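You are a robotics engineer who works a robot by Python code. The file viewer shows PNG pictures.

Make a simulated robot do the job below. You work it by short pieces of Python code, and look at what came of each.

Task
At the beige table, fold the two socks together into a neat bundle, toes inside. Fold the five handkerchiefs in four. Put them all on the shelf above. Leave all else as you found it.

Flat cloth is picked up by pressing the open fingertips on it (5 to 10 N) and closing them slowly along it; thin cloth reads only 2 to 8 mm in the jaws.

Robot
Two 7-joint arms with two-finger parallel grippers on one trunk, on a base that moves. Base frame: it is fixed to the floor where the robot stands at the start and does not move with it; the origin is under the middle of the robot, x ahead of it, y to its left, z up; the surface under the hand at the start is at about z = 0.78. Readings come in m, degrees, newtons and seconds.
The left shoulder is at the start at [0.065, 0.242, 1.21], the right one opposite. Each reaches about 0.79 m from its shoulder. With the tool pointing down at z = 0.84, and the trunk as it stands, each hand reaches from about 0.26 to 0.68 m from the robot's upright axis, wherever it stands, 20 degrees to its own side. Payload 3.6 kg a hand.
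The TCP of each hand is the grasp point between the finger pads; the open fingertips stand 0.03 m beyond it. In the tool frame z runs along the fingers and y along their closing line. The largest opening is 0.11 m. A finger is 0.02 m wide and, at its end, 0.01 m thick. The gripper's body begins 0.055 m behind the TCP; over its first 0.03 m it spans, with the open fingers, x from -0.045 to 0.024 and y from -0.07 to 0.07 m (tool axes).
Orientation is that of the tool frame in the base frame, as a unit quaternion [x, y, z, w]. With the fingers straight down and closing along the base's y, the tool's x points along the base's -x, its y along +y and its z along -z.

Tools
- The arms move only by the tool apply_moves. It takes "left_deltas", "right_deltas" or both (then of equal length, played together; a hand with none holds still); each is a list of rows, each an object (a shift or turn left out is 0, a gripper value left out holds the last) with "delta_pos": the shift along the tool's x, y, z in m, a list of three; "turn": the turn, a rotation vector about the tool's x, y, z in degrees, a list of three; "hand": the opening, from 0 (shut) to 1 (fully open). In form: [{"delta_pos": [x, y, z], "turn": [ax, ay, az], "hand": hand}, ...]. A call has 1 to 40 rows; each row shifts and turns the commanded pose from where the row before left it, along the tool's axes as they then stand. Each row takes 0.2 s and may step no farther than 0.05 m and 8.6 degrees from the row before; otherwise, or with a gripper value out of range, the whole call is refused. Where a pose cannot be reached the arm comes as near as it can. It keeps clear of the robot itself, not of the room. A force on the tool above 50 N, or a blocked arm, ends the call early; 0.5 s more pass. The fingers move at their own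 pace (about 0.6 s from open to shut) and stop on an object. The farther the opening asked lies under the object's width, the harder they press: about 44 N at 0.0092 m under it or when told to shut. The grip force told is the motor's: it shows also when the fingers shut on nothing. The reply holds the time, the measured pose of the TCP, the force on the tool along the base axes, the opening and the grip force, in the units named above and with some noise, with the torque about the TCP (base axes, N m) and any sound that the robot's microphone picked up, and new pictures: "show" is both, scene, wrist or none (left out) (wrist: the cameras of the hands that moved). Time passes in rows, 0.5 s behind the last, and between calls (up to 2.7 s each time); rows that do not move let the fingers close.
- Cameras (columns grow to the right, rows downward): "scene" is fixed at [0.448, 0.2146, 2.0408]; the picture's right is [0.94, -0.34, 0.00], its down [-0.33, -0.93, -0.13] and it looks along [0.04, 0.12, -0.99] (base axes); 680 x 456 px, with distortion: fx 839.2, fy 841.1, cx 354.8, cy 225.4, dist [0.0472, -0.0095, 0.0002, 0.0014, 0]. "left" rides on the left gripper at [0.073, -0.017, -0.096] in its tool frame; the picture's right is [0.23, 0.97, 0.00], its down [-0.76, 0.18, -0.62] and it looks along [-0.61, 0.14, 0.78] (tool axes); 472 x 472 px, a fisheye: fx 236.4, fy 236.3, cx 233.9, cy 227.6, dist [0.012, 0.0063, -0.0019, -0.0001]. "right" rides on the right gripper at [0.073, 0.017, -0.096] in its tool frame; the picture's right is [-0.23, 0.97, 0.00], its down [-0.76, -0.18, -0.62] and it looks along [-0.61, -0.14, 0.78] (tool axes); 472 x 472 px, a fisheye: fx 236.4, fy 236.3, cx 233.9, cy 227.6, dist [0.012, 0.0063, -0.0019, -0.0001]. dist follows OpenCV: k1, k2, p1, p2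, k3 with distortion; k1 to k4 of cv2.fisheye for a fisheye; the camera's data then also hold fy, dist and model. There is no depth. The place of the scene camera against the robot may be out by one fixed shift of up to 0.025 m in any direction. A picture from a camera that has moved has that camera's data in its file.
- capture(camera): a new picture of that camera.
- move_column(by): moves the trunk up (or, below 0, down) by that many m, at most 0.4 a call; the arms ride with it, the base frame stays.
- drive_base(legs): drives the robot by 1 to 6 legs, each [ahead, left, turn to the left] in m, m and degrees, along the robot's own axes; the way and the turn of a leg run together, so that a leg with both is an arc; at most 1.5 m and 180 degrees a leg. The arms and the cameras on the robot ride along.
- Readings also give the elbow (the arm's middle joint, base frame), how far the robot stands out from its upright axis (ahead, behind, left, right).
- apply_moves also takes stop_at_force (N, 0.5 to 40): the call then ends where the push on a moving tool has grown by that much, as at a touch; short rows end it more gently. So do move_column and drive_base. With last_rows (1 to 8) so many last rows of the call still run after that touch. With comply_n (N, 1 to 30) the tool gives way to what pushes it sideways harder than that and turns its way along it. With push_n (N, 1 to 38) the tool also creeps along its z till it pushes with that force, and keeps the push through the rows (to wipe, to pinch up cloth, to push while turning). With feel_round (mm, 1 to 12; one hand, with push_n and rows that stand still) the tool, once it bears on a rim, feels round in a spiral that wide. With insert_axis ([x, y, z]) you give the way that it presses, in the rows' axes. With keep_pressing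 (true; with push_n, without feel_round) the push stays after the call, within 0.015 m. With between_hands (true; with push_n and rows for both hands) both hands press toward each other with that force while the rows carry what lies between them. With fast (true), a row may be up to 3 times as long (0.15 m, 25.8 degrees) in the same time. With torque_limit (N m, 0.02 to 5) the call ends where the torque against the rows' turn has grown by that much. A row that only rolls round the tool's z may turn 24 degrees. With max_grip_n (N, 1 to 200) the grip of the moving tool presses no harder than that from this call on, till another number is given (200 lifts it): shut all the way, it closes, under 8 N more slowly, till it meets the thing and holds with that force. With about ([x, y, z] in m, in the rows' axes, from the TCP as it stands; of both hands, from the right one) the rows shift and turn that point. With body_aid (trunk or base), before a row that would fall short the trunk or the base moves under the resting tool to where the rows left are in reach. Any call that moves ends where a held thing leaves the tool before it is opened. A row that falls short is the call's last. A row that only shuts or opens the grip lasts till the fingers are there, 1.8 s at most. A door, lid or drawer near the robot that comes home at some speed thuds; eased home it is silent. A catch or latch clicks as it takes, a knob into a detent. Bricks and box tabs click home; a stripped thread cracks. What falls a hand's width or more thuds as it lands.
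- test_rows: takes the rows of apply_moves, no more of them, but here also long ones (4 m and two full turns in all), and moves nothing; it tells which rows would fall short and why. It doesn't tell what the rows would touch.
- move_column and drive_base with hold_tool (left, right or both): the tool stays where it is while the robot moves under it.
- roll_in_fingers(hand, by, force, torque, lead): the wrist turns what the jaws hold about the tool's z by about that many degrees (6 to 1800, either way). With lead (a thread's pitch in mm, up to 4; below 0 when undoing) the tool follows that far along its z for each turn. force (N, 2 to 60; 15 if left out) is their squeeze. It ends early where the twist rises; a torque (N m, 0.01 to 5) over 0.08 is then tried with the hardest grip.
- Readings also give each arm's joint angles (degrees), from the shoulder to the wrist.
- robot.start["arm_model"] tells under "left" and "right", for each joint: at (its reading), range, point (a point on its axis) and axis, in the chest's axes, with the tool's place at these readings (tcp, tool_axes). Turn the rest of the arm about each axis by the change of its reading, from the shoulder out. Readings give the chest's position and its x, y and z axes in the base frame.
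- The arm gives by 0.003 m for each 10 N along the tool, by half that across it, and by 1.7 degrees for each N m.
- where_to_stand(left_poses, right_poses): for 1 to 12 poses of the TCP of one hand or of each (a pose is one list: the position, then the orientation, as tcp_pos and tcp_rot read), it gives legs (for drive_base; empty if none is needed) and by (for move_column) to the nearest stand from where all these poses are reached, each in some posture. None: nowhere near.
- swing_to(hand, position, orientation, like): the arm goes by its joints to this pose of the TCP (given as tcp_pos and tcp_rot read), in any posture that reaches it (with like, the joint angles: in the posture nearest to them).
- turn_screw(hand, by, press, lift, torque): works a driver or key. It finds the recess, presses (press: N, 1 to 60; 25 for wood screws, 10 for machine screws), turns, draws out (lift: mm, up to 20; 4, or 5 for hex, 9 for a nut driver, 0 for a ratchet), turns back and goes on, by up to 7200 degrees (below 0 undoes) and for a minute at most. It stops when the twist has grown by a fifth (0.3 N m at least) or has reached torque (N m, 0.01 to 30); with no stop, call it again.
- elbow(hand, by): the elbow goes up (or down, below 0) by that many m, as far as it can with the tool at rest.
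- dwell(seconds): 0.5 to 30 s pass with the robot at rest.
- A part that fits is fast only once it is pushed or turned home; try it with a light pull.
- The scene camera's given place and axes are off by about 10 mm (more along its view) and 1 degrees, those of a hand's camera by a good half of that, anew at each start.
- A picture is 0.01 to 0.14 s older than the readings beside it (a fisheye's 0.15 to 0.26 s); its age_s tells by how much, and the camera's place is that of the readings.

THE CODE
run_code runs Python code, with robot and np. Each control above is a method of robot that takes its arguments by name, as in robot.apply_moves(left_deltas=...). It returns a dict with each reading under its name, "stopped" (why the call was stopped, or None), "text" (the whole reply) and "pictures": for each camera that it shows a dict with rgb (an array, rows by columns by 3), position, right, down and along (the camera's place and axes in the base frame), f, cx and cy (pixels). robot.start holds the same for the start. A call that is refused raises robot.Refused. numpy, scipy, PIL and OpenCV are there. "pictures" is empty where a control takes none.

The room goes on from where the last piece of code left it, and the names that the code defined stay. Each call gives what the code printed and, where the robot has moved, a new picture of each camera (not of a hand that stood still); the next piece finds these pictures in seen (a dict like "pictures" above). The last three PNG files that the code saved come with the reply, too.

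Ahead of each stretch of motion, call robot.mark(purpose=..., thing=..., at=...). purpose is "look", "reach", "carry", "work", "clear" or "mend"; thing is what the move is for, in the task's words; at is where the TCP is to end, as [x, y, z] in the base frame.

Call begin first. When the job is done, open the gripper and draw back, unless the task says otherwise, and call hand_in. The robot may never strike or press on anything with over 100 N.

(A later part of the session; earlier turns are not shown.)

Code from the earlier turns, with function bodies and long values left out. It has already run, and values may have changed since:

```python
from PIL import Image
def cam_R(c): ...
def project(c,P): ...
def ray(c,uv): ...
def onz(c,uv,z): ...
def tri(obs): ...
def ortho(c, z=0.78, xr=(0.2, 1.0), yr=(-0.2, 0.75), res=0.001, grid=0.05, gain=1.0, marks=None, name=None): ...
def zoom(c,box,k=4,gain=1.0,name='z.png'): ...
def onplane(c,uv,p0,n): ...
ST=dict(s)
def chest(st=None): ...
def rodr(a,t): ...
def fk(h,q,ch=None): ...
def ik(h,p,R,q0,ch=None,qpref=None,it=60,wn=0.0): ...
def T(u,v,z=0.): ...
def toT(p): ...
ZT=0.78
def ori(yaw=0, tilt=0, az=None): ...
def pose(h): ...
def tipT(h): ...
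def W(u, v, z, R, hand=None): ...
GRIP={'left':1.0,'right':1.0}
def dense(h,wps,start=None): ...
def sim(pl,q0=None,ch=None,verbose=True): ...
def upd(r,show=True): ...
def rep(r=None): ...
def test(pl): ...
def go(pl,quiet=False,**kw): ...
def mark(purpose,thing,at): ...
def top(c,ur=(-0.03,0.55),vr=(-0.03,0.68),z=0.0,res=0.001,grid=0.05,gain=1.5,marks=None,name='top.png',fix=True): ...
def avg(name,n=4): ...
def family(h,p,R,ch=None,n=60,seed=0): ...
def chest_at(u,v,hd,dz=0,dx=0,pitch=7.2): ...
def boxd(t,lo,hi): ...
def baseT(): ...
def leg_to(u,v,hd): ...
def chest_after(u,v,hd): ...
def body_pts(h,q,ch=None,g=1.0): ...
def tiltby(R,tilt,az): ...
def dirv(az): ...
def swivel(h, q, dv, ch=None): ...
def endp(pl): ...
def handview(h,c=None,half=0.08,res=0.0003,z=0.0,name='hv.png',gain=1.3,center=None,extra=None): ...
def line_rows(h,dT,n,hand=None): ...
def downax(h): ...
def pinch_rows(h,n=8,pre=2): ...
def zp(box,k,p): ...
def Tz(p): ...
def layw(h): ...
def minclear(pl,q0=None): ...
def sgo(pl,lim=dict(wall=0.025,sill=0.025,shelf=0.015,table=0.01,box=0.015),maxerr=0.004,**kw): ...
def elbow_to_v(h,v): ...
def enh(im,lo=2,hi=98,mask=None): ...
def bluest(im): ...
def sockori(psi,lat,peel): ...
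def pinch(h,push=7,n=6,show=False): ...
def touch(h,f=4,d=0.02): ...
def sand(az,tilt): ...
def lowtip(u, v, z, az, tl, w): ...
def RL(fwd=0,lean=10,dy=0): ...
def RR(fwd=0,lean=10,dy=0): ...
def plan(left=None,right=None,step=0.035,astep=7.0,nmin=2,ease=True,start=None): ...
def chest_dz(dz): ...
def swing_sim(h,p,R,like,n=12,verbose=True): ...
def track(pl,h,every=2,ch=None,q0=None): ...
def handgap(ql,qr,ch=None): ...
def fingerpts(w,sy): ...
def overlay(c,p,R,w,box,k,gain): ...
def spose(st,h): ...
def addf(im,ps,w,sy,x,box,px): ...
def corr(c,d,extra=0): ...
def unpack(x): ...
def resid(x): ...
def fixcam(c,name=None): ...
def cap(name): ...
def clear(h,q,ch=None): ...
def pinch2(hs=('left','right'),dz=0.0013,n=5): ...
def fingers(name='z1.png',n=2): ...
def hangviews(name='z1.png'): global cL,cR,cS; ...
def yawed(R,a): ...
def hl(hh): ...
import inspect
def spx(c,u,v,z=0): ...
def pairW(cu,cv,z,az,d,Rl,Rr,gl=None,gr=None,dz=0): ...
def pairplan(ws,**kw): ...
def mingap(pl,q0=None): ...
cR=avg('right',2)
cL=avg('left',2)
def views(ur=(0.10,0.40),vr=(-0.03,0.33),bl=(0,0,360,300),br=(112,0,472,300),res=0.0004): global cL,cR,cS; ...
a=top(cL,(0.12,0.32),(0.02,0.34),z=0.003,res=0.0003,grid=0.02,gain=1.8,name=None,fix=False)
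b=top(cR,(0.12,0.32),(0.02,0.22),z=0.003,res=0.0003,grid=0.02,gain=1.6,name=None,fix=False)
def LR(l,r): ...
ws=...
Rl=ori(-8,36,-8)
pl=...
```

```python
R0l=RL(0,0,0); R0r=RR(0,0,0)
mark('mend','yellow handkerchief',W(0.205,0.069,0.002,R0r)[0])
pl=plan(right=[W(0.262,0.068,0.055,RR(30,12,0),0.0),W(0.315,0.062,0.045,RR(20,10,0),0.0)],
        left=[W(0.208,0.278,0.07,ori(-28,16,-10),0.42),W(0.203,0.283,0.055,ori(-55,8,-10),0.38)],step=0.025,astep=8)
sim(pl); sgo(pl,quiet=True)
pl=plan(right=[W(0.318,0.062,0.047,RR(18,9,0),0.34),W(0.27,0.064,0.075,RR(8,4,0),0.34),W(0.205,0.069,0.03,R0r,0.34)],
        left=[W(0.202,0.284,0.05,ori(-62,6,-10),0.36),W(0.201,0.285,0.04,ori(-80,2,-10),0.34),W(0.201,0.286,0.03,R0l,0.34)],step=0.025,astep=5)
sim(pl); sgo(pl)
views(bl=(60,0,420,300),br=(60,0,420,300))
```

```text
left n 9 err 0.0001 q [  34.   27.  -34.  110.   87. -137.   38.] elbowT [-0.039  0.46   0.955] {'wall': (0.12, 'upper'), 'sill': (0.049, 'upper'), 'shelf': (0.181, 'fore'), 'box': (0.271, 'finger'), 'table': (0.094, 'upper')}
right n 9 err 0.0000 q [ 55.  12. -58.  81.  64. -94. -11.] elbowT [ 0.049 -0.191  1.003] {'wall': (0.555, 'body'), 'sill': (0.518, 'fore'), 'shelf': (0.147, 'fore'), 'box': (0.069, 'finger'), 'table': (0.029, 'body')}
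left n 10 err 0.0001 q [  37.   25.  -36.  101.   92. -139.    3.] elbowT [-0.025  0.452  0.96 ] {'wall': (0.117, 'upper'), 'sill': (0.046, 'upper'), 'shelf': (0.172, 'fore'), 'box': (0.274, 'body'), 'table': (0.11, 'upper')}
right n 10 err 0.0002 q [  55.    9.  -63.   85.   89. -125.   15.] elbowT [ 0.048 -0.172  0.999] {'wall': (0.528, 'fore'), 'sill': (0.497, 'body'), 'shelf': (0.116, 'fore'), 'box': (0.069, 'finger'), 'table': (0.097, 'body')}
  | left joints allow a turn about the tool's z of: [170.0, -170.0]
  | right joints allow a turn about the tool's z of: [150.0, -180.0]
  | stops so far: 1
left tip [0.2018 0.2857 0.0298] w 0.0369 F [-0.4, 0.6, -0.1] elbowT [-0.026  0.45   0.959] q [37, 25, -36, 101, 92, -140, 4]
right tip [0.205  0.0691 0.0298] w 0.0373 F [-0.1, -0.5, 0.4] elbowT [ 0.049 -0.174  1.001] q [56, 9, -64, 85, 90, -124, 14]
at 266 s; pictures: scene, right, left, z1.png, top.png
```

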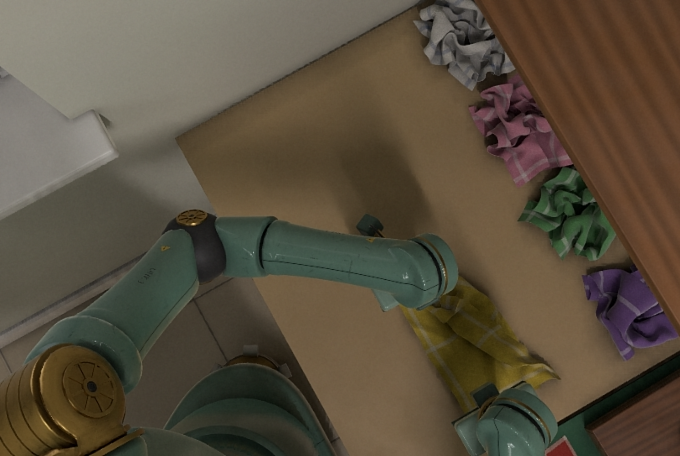

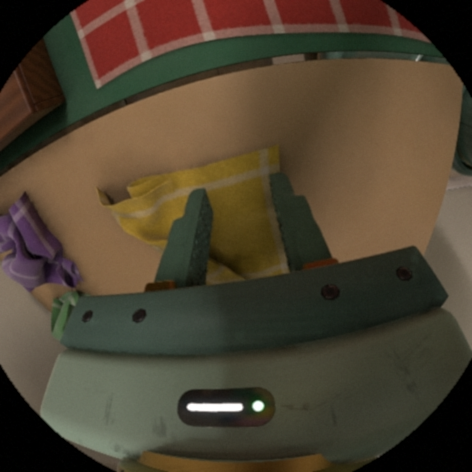

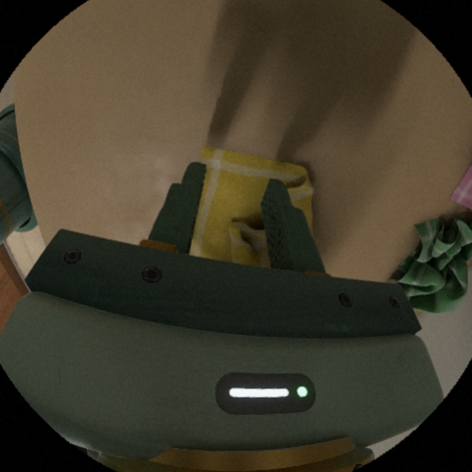

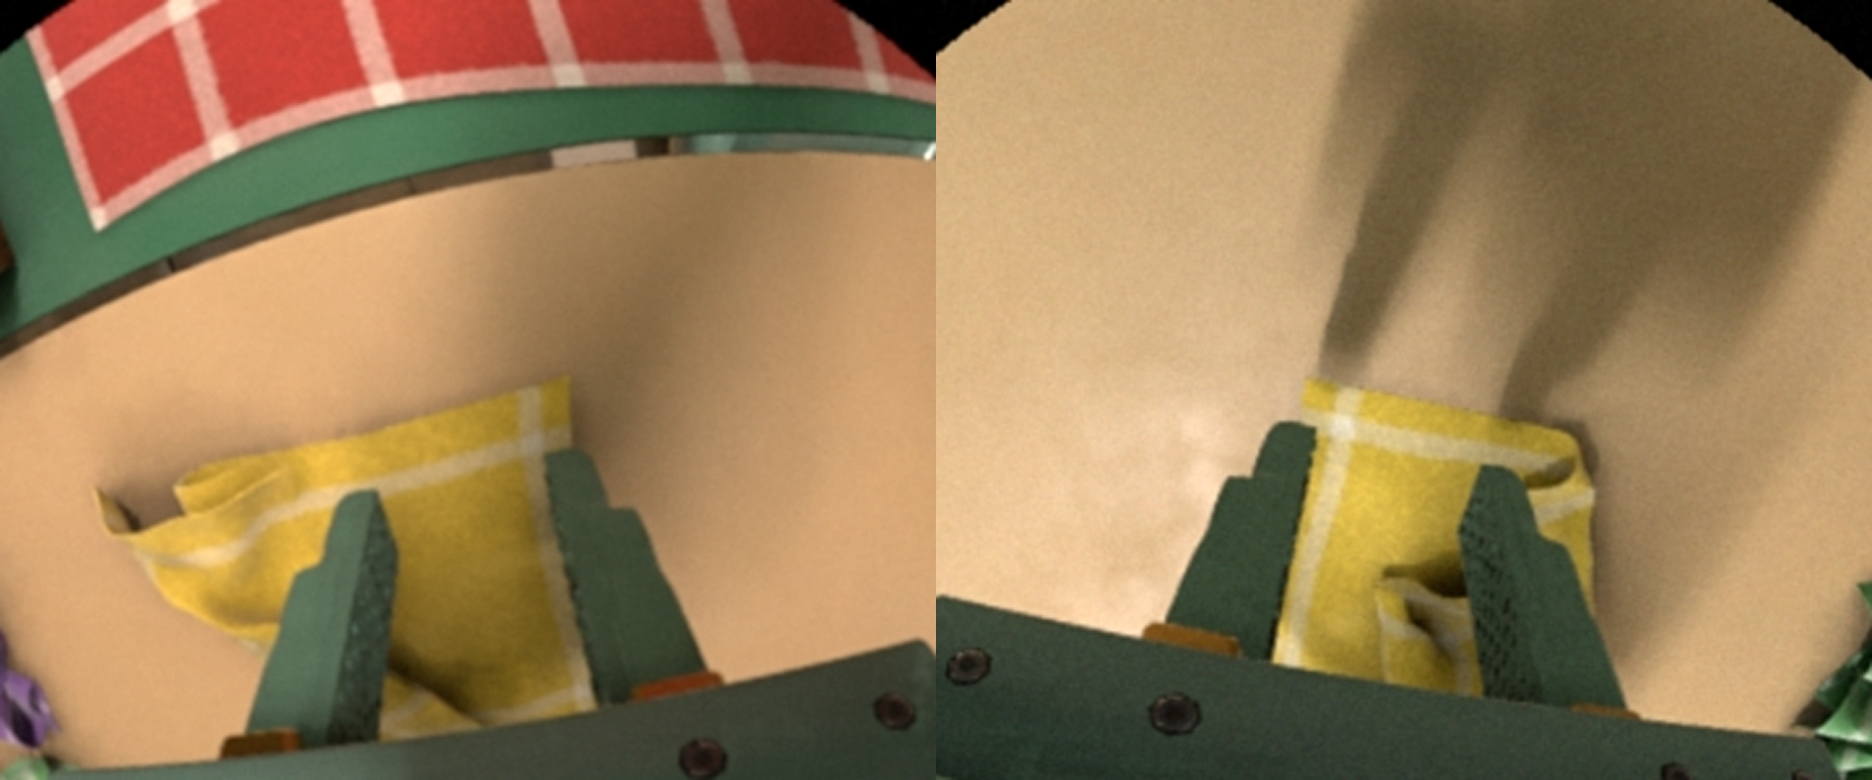

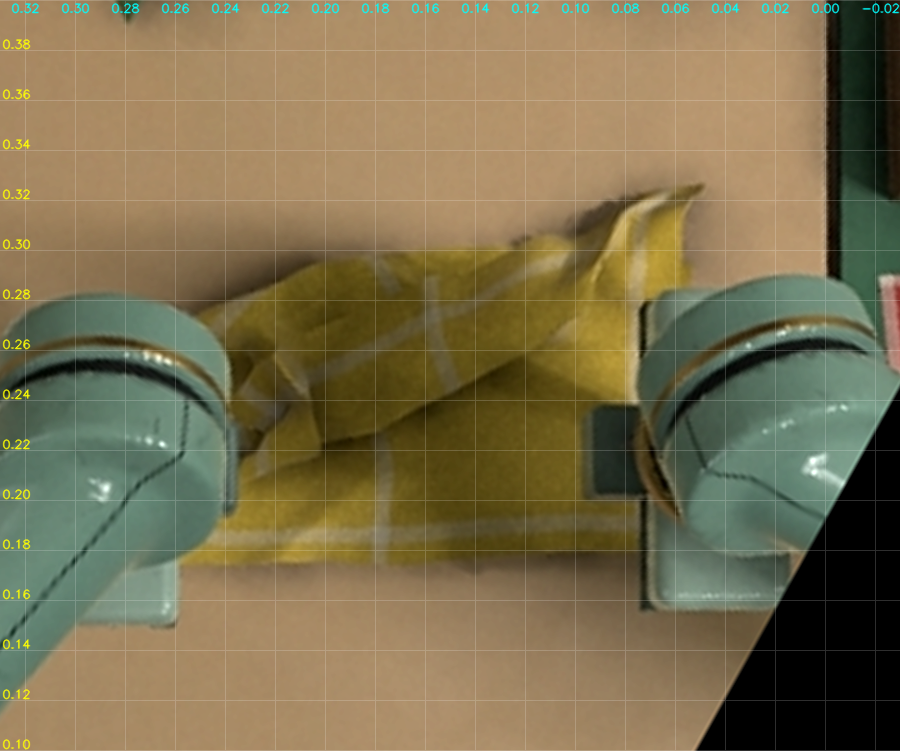

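```python
def handtops(cl=None,cr=None,half=0.06,z=0.002,name='z1.png',res=0.00015):
    ims=[]
    for h,c,g,cc in (('left',cL,1.8,cl),('right',cR,1.6,cr)):
        t=tipT(h) if cc is None else cc
        u0,v0=round(t[0],2),round(t[1],2)
        ims.append(top(c,(u0-half,u0+half),(v0-half,v0+half),z=z,res=res,grid=0.01,gain=g,name=None,fix=False)[:int(2*half/res)-1,:int(2*half/res)-1])
    Image.fromarray(np.hstack(ims)).save(name)
handtops()
print(Tz(onz(cR,zp((60,0),2.6,(570,377)),ZT+0.002)),Tz(onz(cL,zp((60,0),2.6,(1305-936,378)),ZT+0.002)))
```

```text
[0.17242995 0.05142758 0.002     ] [0.175405   0.29709119 0.002     ]
at 266 s; pictures: z1.png
```

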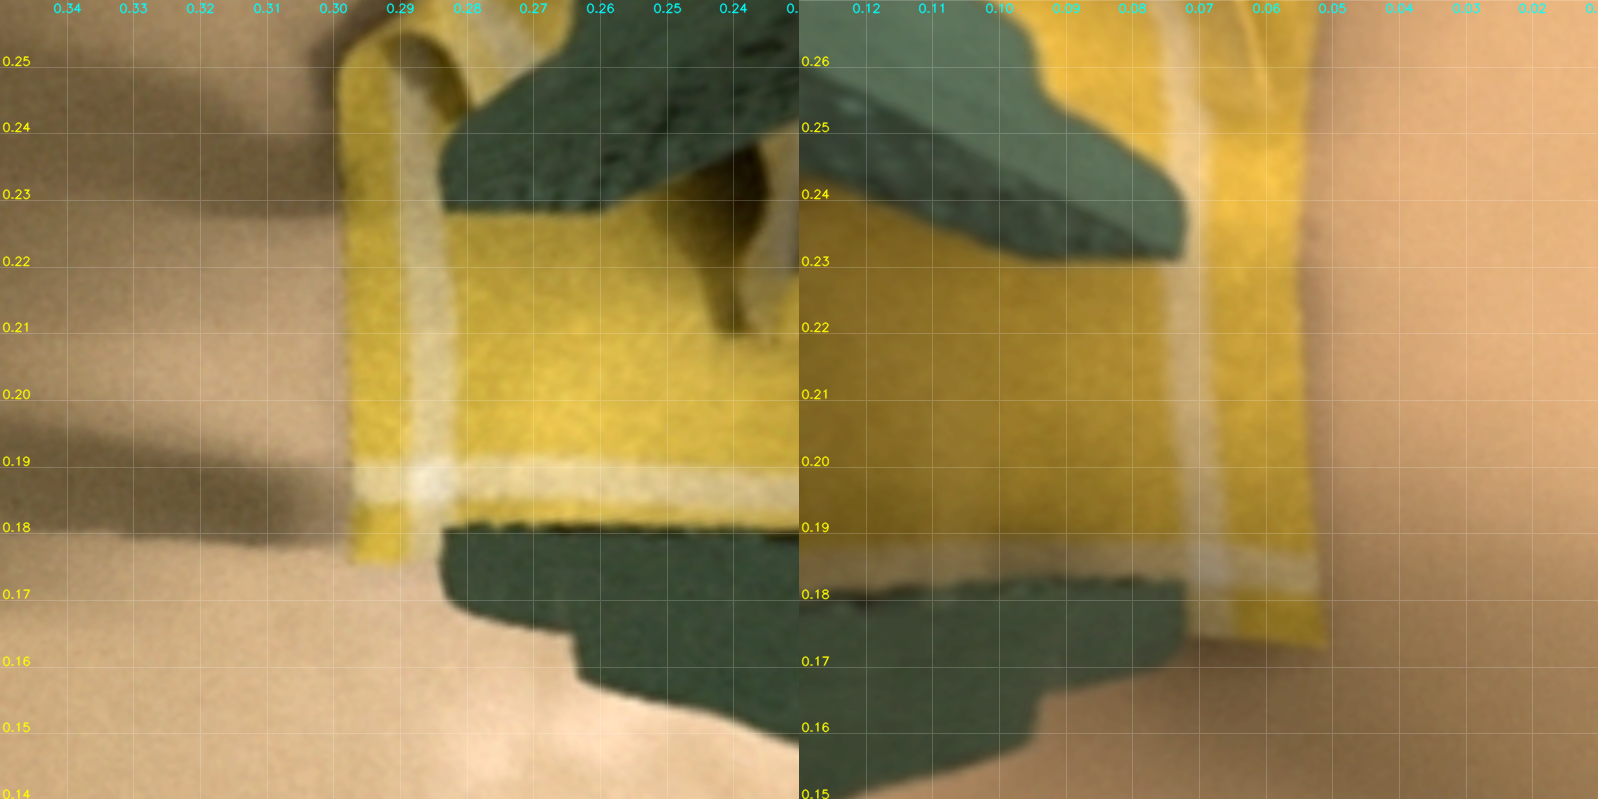

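```python
def pinchN(hs,push=8,n=6,pre=2):
    kw={}
    for h in hs:
        g=GRIP[h]
        kw[h+'_deltas']=[{'delta_pos':[0,0,0.0008]} for _ in range(pre)]+[{'delta_pos':[0,0,0.00005],'hand':float(g*(1-(i+1)/n))} for i in range(n)]+[{'hand':0.0}]
    t0=ST['time']; r=upd(robot.apply_moves(**kw,push_n=push),False)
    for h in hs:
        GRIP[h]=0.0; print(h,'pinch: w',ST[h+'_width'],'grip',ST[h+'_grasp_force'],'tip',Tz(pose(h)[0]+0.03*pose(h)[1][:,2]).round(4),'F',ST[h+'_force'],r['stopped'])
    print('took',round(ST['time']-t0,1)); return r
mark('reach','yellow handkerchief',W(0.2035,0.286,0.002,R0l)[0])
pl=plan(left=[W(0.2035,0.286,0.0045,R0l,0.34)],right=[W(0.202,0.064,0.0045,R0r,0.34)],step=0.012); sgo(pl,quiet=True)
pinchN(('left','right'),8,6,3)
cR=avg('right',2); cL=avg('left',2)
Image.fromarray(np.hstack([zoom(cL,(150,100,330,230),5,2.0,None),zoom(cR,(150,100,330,230),5,1.6,None)])).save('z1.png')
```

```text
left pinch: w 0.0018 grip 40.5 tip [0.2029 0.2863 0.002 ] F [-0.4, -0.1, 7.8] None
right pinch: w 0.0018 grip 41.9 tip [0.2025 0.0646 0.0011] F [0.0, 0.0, 7.7] None
took 12.7
at 280 s; pictures: scene, right, left, z1.png
```

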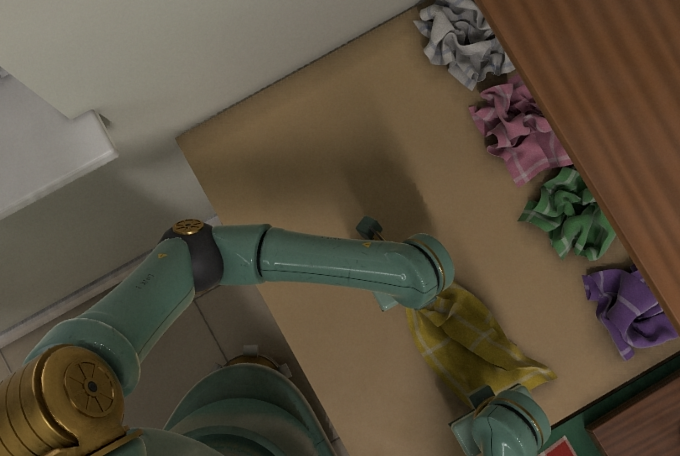

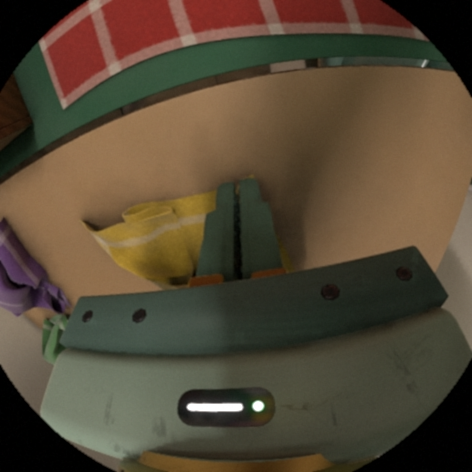

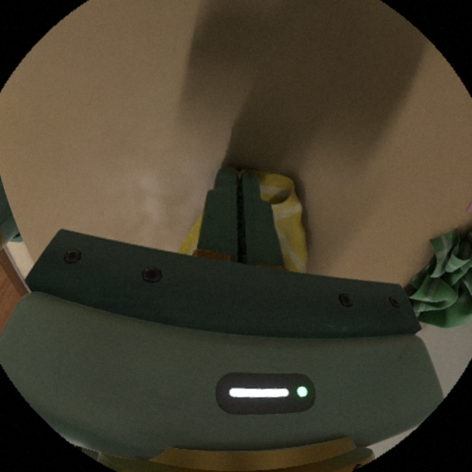

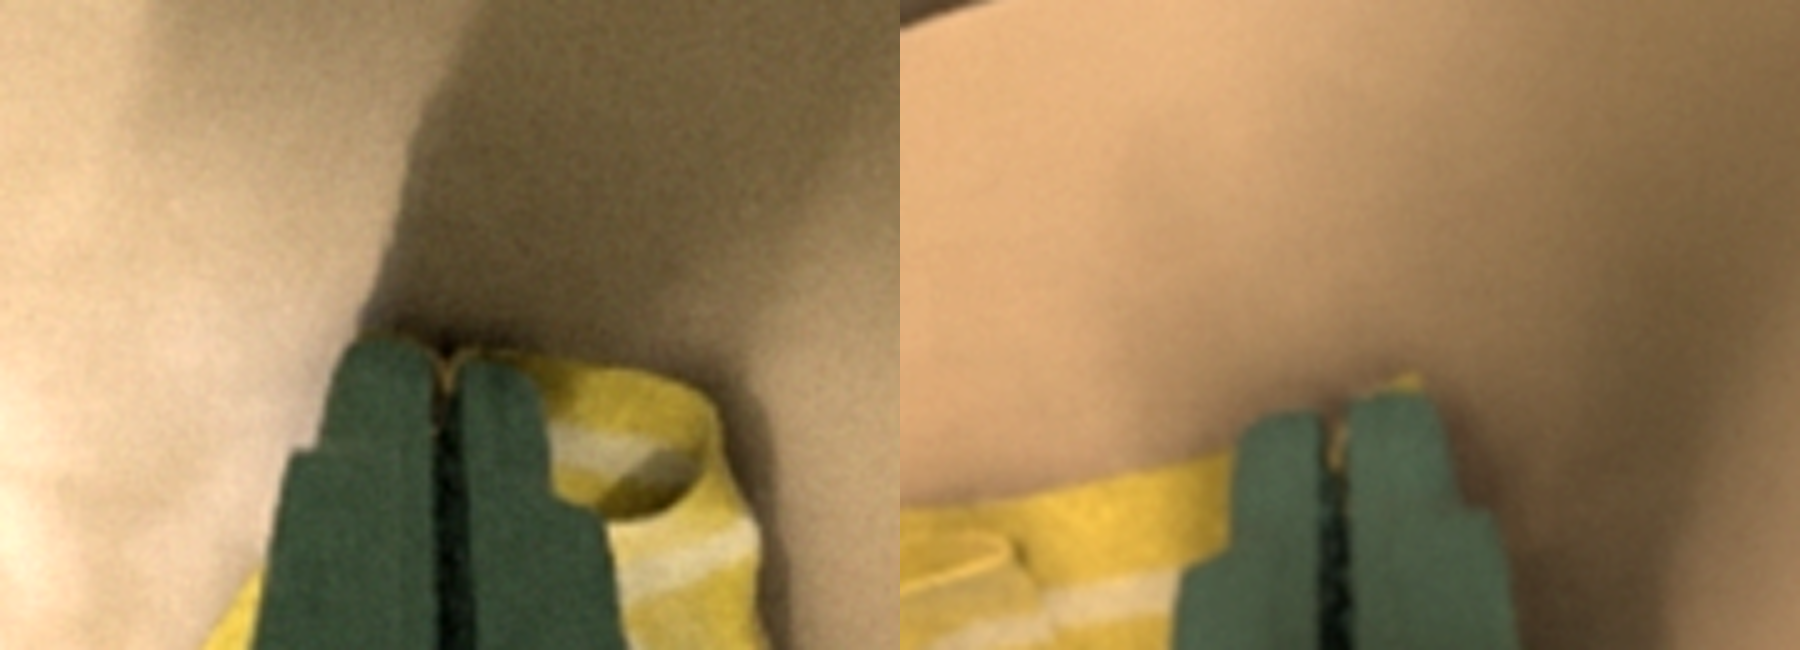

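```python
D=0.2217
def PW(cu,cv,z,fwd,d=None,lean=0,az=90,gl=None,gr=None): return pairW(cu,cv,z,az,d or D,RL(fwd,lean,az-90),RR(fwd,lean,az-90),gl,gr)
for fw,cv,uu in [(0,0.14,0.18),(-10,0.14,0.18),(-20,0.14,0.16),(-20,0.125,0.18)]:
    ws=[PW(0.205,0.17,0.05,0),PW(uu+0.01,cv+0.01,0.16,fw*0.6),PW(uu,cv,0.225,fw)]
    pl=pairplan(ws,step=0.03); print(fw,cv,uu); sim(pl)
```

```text
0 0.14 0.18
left n 10 err 0.0000 q [  77.   35.  -59.  113.  141. -148.   41.] elbowT [0.066 0.495 1.118] {'wall': (0.085, 'upper'), 'sill': (0.049, 'upper'), 'shelf': (0.118, 'body'), 'box': (0.268, 'body'), 'table': (0.084, 'body')}
right n 10 err 0.0002 q [  84.   21.  -69.  105.  134. -139.   43.] elbowT [ 0.102 -0.236  1.139] {'wall': (0.532, 'fore'), 'sill': (0.503, 'body'), 'shelf': (0.118, 'body'), 'box': (0.086, 'body'), 'table': (0.083, 'body')}
-10 0.14 0.18
left n 10 err 0.0000 q [  81.   34.  -64.  104.  150. -149.   39.] elbowT [0.075 0.486 1.133] {'wall': (0.093, 'upper'), 'sill': (0.053, 'upper'), 'shelf': (0.095, 'fore'), 'box': (0.268, 'body'), 'table': (0.084, 'body')}
right n 10 err 0.0001 q [  86.   19.  -71.   95.  144. -140.   39.] elbowT [ 0.106 -0.227  1.147] {'wall': (0.532, 'fore'), 'sill': (0.503, 'body'), 'shelf': (0.095, 'fore'), 'box': (0.086, 'body'), 'table': (0.083, 'body')}
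-20 0.14 0.16
left n 10 err 0.0001 q [  83.   34.  -69.   99.  160. -149.   39.] elbowT [0.079 0.485 1.144] {'wall': (0.092, 'upper'), 'sill': (0.05, 'upper'), 'shelf': (0.078, 'fore'), 'box': (0.268, 'body'), 'table': (0.084, 'body')}
right n 10 err 0.0000 q [  87.   19.  -74.   91.  154. -140.   39.] elbowT [ 0.108 -0.224  1.153] {'wall': (0.532, 'fore'), 'sill': (0.503, 'body'), 'shelf': (0.078, 'fore'), 'box': (0.086, 'body'), 'table': (0.083, 'body')}
-20 0.125 0.18
left n 10 err 0.0001 q [  84.   30.  -69.   93.  159. -150.   38.] elbowT [0.09  0.464 1.146] {'wall': (0.112, 'upper'), 'sill': (0.057, 'upper'), 'shelf': (0.058, 'fore'), 'box': (0.268, 'body'), 'table': (0.084, 'body')}
right n 10 err 0.0000 q [  88.   20.  -74.   87.  154. -142.   35.] elbowT [ 0.108 -0.229  1.156] {'wall': (0.532, 'fore'), 'sill': (0.503, 'body'), 'shelf': (0.058, 'fore'), 'box': (0.086, 'body'), 'table': (0.083, 'body')}
at 280 s; pictures: none, as the robot has not moved
```

```python
ws=[PW(0.202,0.168,0.05,0),PW(0.18,0.145,0.16,-7),PW(0.165,0.135,0.228,-13)]
pl=pairplan(ws,step=0.03); sim(pl)
mark('work','yellow handkerchief',ws[-1][0][0])
sgo(pl)
for _ in range(3): cap('scene')
views(ur=(0.0,0.36),bl=(60,0,420,300),br=(60,0,420,300))
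```

```text
left n 10 err 0.0000 q [  82.   34.  -66.  104.  154. -148.   41.] elbowT [0.077 0.486 1.138] {'wall': (0.094, 'upper'), 'sill': (0.053, 'upper'), 'shelf': (0.099, 'fore'), 'box': (0.268, 'body'), 'table': (0.084, 'body')}
right n 10 err 0.0002 q [  86.   21.  -72.   97.  148. -139.   40.] elbowT [ 0.105 -0.234  1.151] {'wall': (0.532, 'fore'), 'sill': (0.503, 'body'), 'shelf': (0.099, 'fore'), 'box': (0.086, 'body'), 'table': (0.083, 'body')}
  | left joints allow a turn about the tool's z of: [220.0, -200.0]
  | right joints allow a turn about the tool's z of: [190.0, -230.0]
  | stops so far: 1
left tip [0.167  0.2461 0.2245] w 0.0018 F [-0.4, 0.5, -0.4] elbowT [0.079 0.494 1.165] q [88, 36, -75, 104, 148, -135, 30]
right tip [0.1654 0.0237 0.2242] w 0.0018 F [0.0, 0.1, 0.8] elbowT [ 0.106 -0.236  1.153] q [87, 21, -73, 97, 147, -137, 39]
at 283 s; pictures: scene, right, left, z1.png, top.png
```

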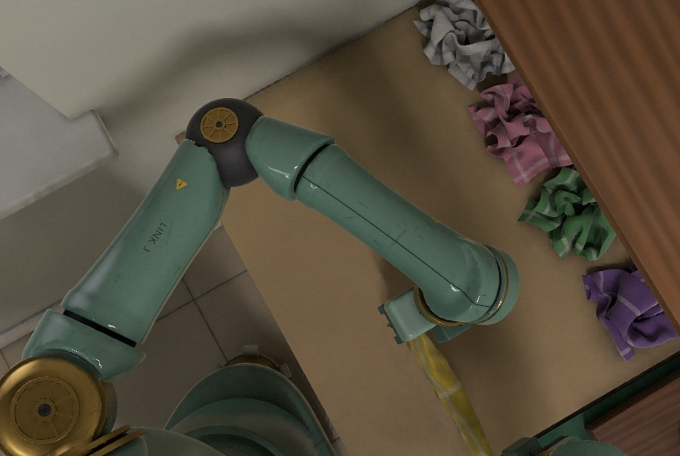

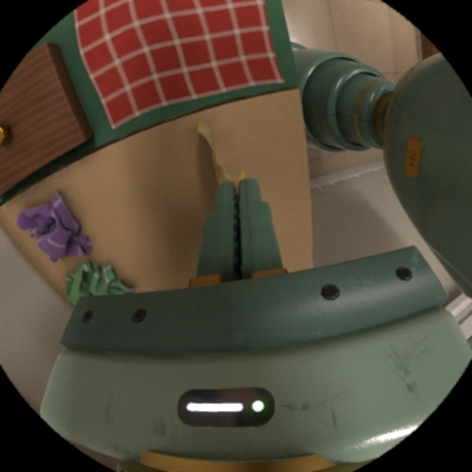

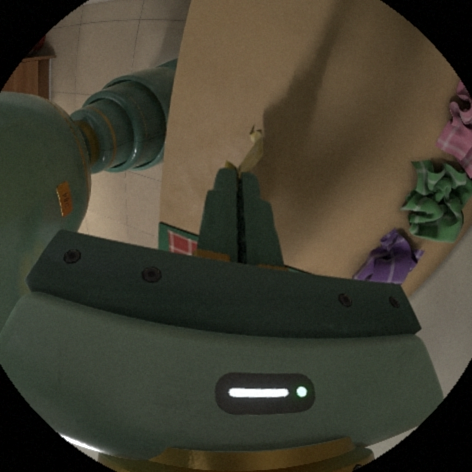

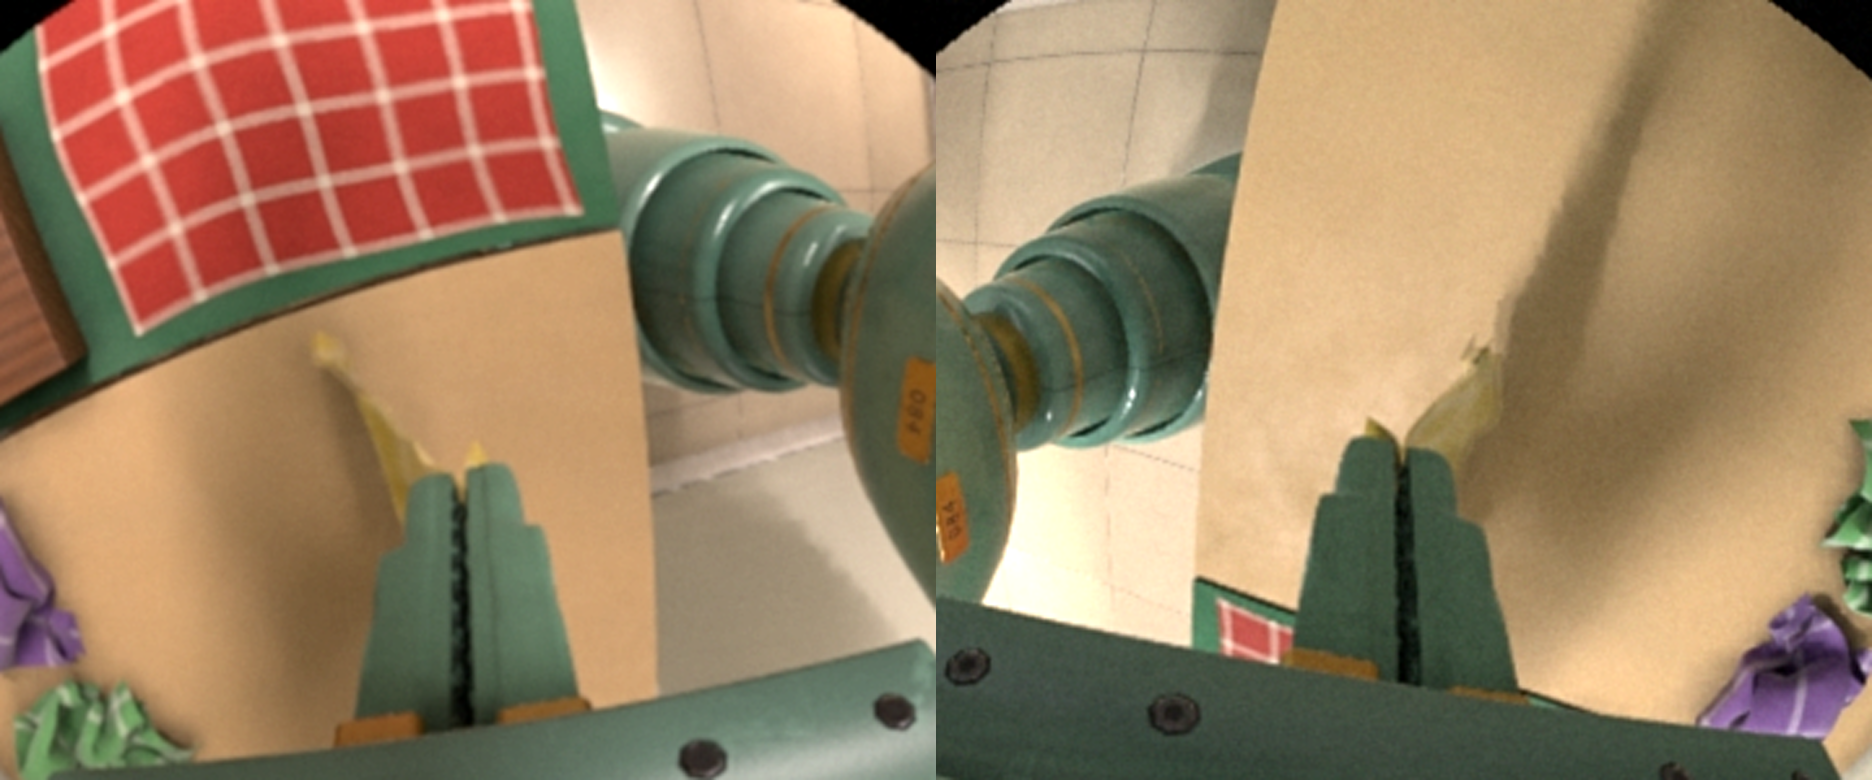

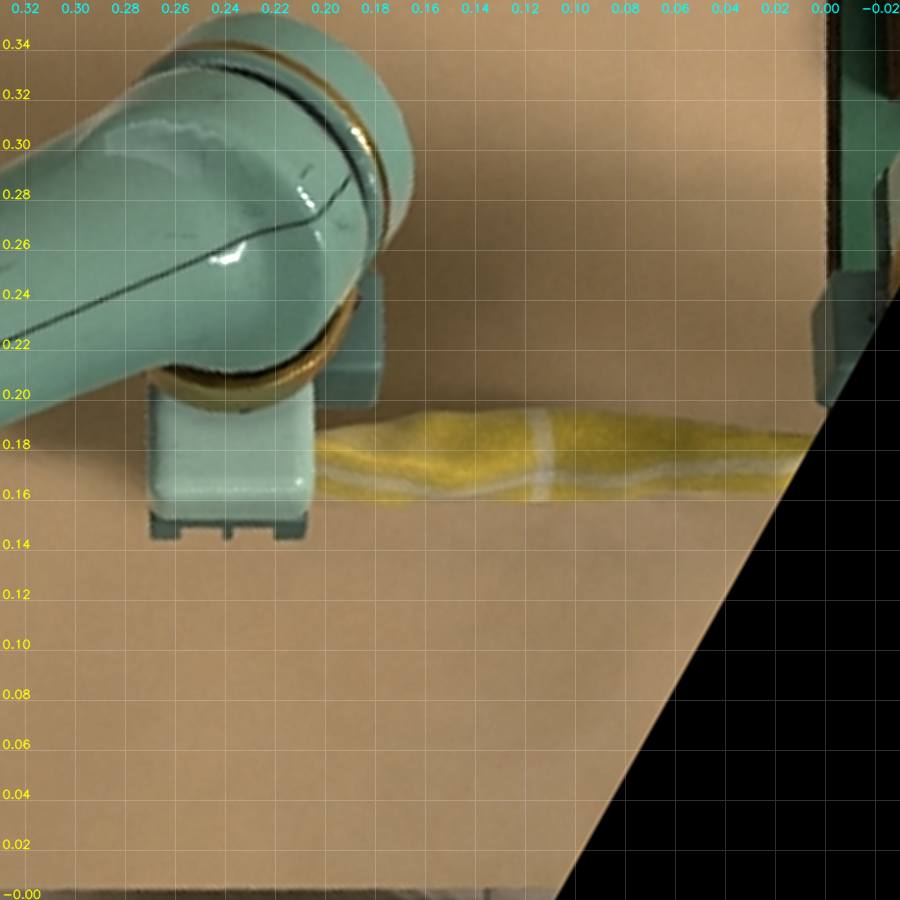

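```python
ws=[PW(0.185,0.137,0.200,-13),PW(0.245,0.141,0.140,-8),PW(0.325,0.145,0.058,2)]
pl=pairplan(ws,step=0.018); q=sim(pl)
ws2=[PW(0.29,0.145,0.055,2),PW(0.24,0.145,0.02,0)]
st={h:(pl[h]['p'][-1],pl[h]['R'][-1],0.0) for h in pl}
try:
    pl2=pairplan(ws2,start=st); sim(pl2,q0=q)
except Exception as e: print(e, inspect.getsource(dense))
mark('work','yellow handkerchief',ws[-1][0][0])
sgo(pl)
views(bl=(0,0,360,300),br=(112,0,472,300))
```

```text
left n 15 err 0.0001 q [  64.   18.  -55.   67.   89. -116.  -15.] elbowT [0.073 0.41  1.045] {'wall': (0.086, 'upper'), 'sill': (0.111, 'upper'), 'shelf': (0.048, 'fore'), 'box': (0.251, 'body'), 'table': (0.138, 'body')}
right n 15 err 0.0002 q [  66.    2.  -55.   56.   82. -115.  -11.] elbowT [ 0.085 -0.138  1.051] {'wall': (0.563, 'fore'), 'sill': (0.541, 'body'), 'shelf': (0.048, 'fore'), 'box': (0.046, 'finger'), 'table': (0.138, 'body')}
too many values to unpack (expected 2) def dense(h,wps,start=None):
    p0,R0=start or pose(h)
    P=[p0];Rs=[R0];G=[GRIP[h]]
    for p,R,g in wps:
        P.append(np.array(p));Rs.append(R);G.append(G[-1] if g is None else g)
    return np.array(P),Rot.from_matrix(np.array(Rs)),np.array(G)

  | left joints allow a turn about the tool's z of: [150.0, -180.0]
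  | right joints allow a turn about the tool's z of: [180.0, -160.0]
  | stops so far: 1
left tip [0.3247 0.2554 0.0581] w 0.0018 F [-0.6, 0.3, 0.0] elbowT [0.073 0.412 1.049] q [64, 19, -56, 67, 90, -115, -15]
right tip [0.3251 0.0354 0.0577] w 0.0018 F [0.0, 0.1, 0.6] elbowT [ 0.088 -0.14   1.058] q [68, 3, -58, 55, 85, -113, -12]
at 286 s; pictures: scene, right, left, z1.png, top.png
```

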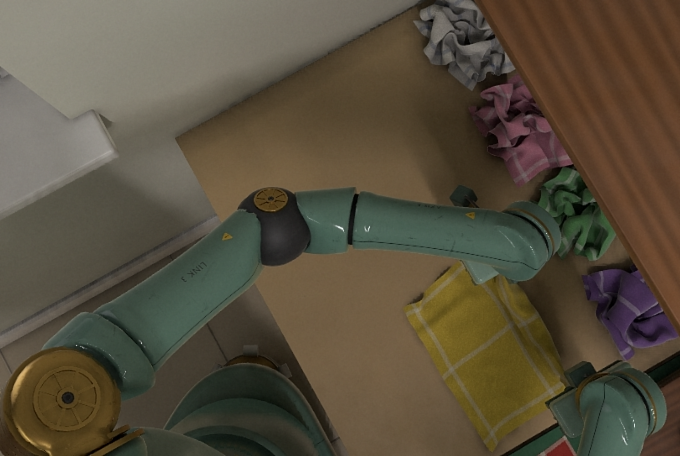

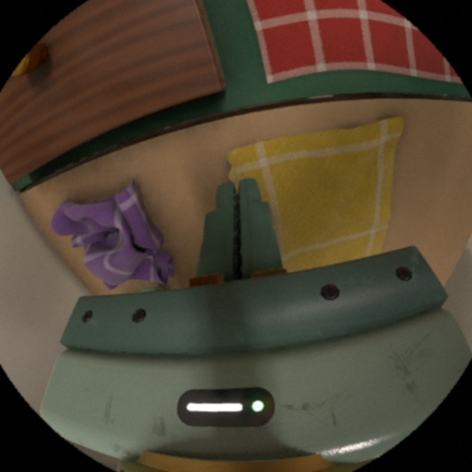

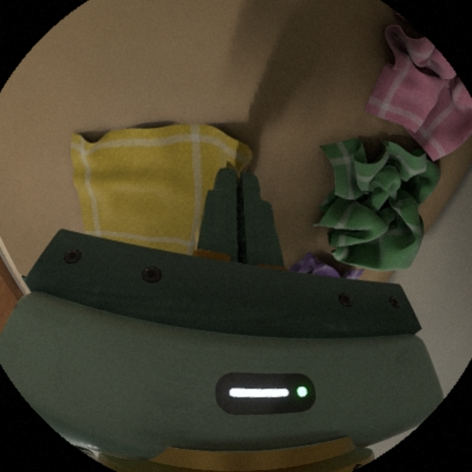

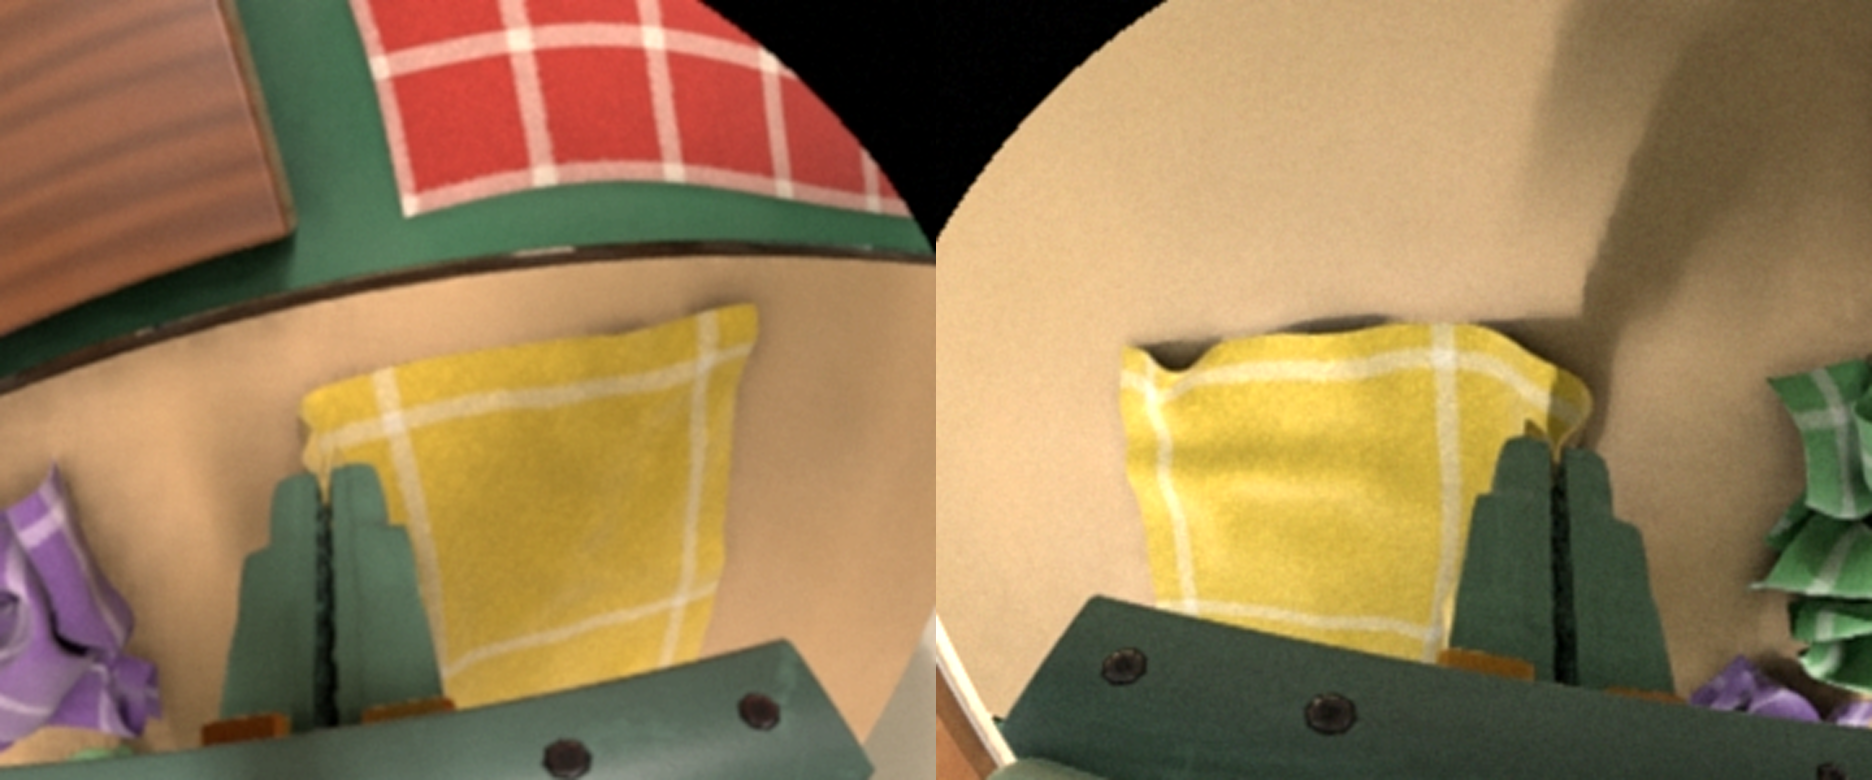

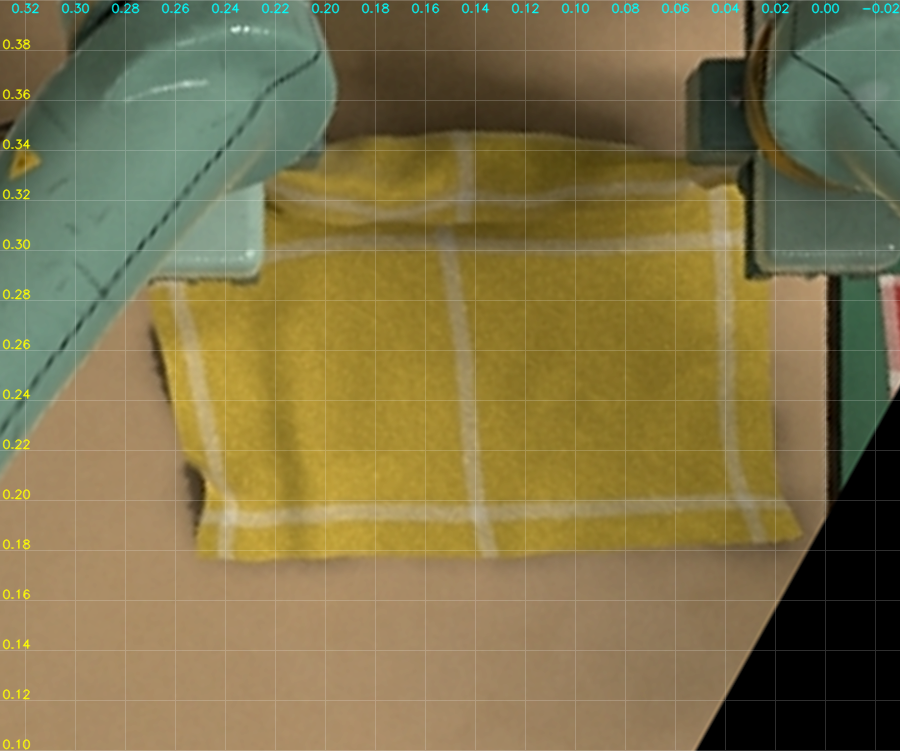

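```python
ws=[PW(0.292,0.143,0.058,1,az=90.5),PW(0.255,0.139,0.040,0,az=91),PW(0.229,0.1365,0.012,0,az=91.5)]
pl=pairplan(ws,step=0.014); sim(pl)
mark('work','yellow handkerchief',ws[-1][0][0])
sgo(pl)
views(bl=(60,0,420,300),br=(60,0,420,300))
```

```text
left n 10 err 0.0002 q [  53.   28.  -60.   90.   90. -116.    1.] elbowT [0.026 0.456 1.008] {'wall': (0.124, 'upper'), 'sill': (0.068, 'upper'), 'shelf': (0.082, 'fore'), 'box': (0.231, 'body'), 'table': (0.094, 'body')}
right n 10 err 0.0002 q [  55.   14.  -62.   81.   87. -118.    3.] elbowT [ 0.047 -0.197  1.003] {'wall': (0.561, 'fore'), 'sill': (0.55, 'body'), 'shelf': (0.082, 'fore'), 'box': (0.045, 'finger'), 'table': (0.094, 'body')}
  | left joints allow a turn about the tool's z of: [170.0, -170.0]
  | right joints allow a turn about the tool's z of: [170.0, -170.0]
  | stops so far: 1
left tip [0.2266 0.2476 0.0123] w 0.0018 F [-0.2, 0.4, 0.0] elbowT [0.026 0.456 1.006] q [53, 27, -59, 90, 90, -117, 1]
right tip [0.2315 0.0256 0.0114] w 0.0018 F [0.2, -0.6, 0.9] elbowT [ 0.045 -0.197  0.999] q [55, 14, -61, 82, 86, -118, 3]
at 289 s; pictures: scene, right, left, z1.png, top.png
```

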